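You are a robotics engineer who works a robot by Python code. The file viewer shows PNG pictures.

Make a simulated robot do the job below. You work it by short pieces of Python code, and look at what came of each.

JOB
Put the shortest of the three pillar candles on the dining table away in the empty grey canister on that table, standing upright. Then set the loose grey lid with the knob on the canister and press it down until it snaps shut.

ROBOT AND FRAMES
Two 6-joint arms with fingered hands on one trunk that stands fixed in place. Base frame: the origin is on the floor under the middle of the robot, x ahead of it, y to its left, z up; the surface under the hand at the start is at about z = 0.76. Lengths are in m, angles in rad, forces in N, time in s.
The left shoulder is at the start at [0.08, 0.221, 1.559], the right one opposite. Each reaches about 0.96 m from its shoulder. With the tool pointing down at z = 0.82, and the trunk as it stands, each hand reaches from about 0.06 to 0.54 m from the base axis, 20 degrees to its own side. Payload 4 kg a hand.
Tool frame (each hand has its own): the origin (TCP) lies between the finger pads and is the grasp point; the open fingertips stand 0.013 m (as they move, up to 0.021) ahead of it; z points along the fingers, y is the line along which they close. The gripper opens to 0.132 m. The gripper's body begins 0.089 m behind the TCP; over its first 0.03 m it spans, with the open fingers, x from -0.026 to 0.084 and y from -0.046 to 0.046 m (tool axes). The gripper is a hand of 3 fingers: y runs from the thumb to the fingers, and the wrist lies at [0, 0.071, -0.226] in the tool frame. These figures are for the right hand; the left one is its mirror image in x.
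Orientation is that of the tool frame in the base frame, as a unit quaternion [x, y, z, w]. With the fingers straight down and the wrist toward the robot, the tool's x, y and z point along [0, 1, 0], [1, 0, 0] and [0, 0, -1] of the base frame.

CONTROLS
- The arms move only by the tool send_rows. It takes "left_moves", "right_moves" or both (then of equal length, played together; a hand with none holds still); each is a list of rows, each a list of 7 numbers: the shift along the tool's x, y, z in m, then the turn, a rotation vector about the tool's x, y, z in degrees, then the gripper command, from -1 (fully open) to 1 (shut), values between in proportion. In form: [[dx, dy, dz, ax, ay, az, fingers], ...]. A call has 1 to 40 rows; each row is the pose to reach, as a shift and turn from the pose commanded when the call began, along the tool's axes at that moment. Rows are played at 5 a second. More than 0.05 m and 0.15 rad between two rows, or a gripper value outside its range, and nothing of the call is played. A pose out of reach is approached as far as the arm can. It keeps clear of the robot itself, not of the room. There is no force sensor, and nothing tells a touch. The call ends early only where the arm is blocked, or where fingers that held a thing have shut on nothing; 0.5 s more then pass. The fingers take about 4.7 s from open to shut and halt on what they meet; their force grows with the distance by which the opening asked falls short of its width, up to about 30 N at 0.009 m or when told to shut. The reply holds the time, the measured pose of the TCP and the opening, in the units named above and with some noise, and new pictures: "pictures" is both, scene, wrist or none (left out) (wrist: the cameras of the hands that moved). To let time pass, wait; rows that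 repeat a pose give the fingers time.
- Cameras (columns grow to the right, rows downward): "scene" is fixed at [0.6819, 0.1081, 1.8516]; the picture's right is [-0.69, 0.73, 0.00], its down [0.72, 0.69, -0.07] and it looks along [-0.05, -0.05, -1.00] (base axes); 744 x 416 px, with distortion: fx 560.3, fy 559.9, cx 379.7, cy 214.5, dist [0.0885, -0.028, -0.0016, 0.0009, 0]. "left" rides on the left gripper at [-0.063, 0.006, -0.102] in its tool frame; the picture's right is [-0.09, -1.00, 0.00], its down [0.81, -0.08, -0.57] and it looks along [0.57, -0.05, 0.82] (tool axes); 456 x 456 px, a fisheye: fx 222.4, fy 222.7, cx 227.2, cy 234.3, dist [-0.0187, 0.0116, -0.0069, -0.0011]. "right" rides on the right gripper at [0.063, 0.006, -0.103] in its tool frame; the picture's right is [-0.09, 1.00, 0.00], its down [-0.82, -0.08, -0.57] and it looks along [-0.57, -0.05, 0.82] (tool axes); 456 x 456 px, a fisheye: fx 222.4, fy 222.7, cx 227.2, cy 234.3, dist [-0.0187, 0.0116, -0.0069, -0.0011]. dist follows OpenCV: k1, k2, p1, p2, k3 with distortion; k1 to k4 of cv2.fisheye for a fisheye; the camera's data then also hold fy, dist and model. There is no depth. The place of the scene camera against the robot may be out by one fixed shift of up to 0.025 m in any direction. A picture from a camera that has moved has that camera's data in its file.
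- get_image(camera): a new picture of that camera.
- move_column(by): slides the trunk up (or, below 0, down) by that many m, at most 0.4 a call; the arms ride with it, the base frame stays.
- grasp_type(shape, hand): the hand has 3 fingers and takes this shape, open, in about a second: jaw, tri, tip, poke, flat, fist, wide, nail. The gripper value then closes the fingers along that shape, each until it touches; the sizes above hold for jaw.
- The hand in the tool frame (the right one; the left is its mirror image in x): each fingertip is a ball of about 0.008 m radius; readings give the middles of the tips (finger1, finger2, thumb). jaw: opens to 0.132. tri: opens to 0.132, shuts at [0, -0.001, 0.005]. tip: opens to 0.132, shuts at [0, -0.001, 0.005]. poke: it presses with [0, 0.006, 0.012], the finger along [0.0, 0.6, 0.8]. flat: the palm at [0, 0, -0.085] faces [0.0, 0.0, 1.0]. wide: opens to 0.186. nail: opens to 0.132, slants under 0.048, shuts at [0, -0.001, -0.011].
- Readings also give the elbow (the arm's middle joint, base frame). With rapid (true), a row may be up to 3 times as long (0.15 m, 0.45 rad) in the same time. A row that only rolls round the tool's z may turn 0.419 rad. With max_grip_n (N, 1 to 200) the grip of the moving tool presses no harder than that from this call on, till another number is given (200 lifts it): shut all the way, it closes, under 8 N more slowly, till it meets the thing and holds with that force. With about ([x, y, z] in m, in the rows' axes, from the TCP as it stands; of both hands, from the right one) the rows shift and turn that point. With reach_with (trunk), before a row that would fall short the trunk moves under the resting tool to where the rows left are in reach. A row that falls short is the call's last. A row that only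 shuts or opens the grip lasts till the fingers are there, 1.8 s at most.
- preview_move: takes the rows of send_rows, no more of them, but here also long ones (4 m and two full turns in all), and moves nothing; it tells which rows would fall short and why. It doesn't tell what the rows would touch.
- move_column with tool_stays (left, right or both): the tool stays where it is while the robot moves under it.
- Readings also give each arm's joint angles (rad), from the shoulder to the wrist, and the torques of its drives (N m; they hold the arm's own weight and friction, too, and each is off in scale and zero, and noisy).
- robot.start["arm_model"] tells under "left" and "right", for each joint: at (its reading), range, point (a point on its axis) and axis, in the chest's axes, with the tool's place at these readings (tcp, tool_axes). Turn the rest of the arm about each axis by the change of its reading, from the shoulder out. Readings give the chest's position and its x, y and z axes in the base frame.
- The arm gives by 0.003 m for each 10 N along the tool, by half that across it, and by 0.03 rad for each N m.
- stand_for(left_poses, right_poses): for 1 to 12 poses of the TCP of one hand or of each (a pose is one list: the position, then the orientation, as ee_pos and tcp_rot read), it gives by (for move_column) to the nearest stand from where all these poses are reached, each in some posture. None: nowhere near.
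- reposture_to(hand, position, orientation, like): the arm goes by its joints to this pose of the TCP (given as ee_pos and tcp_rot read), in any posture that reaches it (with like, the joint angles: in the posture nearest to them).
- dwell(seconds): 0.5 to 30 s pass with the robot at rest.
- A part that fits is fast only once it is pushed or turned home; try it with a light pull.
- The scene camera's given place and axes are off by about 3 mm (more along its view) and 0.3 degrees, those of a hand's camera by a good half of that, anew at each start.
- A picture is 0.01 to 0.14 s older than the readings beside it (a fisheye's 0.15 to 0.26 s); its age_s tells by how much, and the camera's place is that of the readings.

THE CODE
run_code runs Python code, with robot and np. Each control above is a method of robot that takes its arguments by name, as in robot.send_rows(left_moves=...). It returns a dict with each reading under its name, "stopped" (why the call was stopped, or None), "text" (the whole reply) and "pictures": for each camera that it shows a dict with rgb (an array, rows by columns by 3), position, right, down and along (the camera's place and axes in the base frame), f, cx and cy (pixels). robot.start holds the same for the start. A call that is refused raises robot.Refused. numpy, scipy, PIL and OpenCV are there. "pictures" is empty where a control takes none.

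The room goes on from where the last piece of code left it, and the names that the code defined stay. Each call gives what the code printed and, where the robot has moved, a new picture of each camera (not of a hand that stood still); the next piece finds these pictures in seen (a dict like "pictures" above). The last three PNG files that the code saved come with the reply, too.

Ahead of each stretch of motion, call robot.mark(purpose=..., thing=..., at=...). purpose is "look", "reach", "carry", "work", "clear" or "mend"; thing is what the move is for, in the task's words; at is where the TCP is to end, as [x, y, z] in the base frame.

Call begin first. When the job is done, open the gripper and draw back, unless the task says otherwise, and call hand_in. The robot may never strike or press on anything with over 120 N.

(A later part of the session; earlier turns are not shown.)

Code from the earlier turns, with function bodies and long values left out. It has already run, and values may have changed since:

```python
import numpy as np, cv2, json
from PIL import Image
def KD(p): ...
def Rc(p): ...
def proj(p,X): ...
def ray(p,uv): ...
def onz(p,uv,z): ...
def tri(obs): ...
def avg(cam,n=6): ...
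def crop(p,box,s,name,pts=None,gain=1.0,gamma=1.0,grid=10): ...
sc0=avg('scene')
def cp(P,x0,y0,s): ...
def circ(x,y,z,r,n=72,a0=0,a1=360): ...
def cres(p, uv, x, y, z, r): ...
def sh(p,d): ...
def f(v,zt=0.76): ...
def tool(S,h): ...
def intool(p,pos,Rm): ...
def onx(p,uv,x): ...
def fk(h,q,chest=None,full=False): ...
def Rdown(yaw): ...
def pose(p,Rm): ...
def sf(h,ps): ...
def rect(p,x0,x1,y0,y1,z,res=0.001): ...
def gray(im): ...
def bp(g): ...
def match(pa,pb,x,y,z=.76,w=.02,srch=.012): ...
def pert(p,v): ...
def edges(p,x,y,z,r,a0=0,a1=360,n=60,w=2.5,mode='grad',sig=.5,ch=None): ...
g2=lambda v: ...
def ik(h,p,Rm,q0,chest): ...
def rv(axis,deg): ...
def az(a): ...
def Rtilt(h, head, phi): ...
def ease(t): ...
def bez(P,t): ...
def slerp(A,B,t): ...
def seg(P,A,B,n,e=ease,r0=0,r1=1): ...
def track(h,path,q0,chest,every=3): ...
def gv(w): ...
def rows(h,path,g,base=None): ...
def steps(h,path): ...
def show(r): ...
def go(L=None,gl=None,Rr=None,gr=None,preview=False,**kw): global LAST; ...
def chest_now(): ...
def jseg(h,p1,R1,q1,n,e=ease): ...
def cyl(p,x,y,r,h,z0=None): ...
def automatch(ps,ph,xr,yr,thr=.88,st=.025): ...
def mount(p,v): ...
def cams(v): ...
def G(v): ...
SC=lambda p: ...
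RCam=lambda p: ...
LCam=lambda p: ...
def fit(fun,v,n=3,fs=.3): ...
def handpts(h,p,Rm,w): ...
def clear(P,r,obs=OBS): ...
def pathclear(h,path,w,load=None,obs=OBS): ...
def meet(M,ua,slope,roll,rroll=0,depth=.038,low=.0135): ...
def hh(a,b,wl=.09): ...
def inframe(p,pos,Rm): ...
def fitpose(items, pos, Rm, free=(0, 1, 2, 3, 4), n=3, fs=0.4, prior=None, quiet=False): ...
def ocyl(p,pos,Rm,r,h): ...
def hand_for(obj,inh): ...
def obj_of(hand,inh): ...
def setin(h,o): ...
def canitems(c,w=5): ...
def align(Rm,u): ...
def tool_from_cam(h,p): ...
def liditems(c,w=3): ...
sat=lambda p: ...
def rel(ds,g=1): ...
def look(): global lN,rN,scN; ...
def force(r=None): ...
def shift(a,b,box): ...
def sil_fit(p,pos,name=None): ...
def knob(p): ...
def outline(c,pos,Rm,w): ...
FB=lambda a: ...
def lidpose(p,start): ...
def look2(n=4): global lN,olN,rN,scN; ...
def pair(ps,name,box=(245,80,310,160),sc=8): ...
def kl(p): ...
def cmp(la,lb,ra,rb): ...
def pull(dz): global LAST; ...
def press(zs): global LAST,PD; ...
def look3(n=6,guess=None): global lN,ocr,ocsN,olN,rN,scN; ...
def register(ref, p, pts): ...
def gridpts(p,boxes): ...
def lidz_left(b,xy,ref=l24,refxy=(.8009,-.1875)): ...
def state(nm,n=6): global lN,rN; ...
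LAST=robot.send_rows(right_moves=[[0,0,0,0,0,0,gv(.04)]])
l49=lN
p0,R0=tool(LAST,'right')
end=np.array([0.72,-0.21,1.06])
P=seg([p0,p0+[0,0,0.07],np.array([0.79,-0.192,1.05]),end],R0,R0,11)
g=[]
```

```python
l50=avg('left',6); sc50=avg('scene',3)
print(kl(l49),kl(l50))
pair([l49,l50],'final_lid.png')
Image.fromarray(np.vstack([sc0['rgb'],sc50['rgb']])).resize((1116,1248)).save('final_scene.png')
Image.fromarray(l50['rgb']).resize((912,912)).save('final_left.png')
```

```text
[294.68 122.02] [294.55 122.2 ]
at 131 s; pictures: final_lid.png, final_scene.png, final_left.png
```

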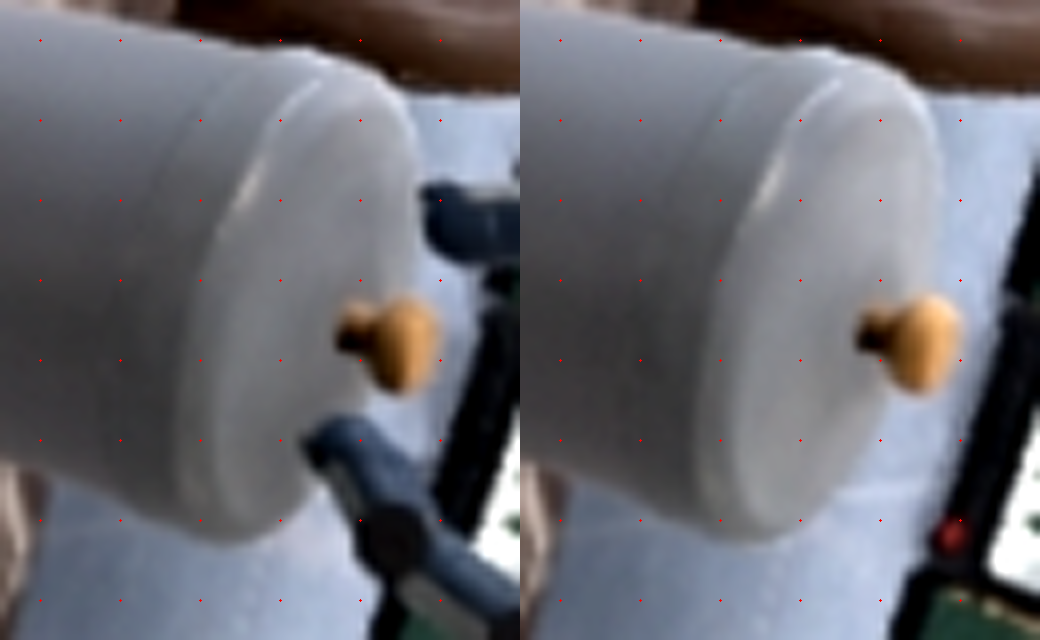

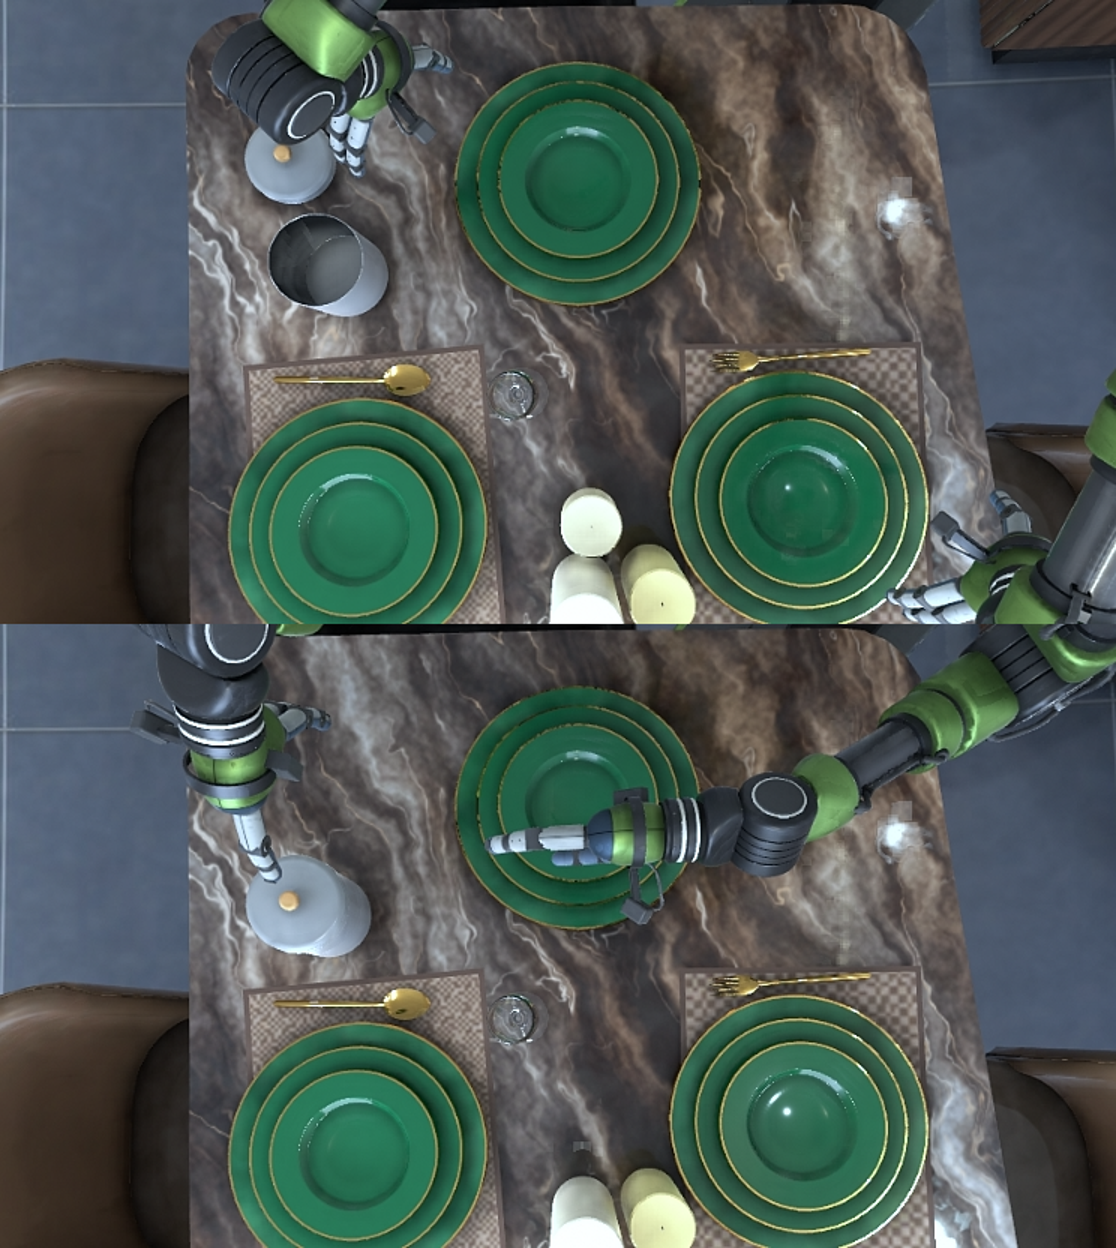

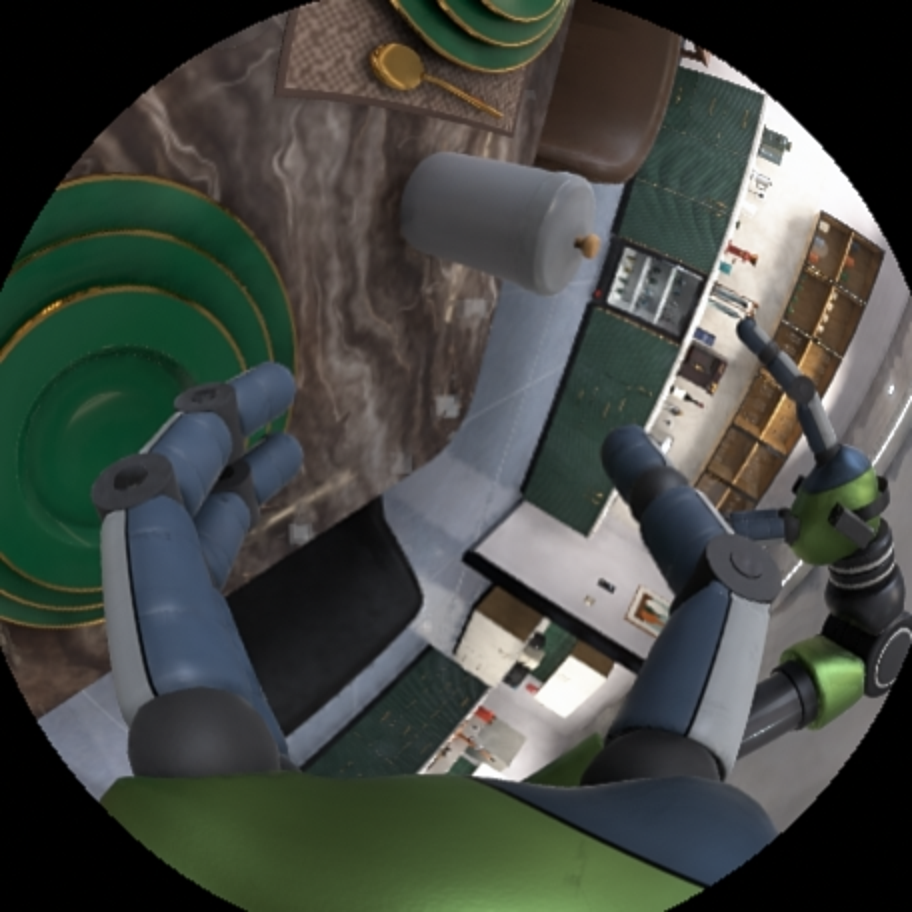

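Request:
hand_in()

```text
Handed in.
```

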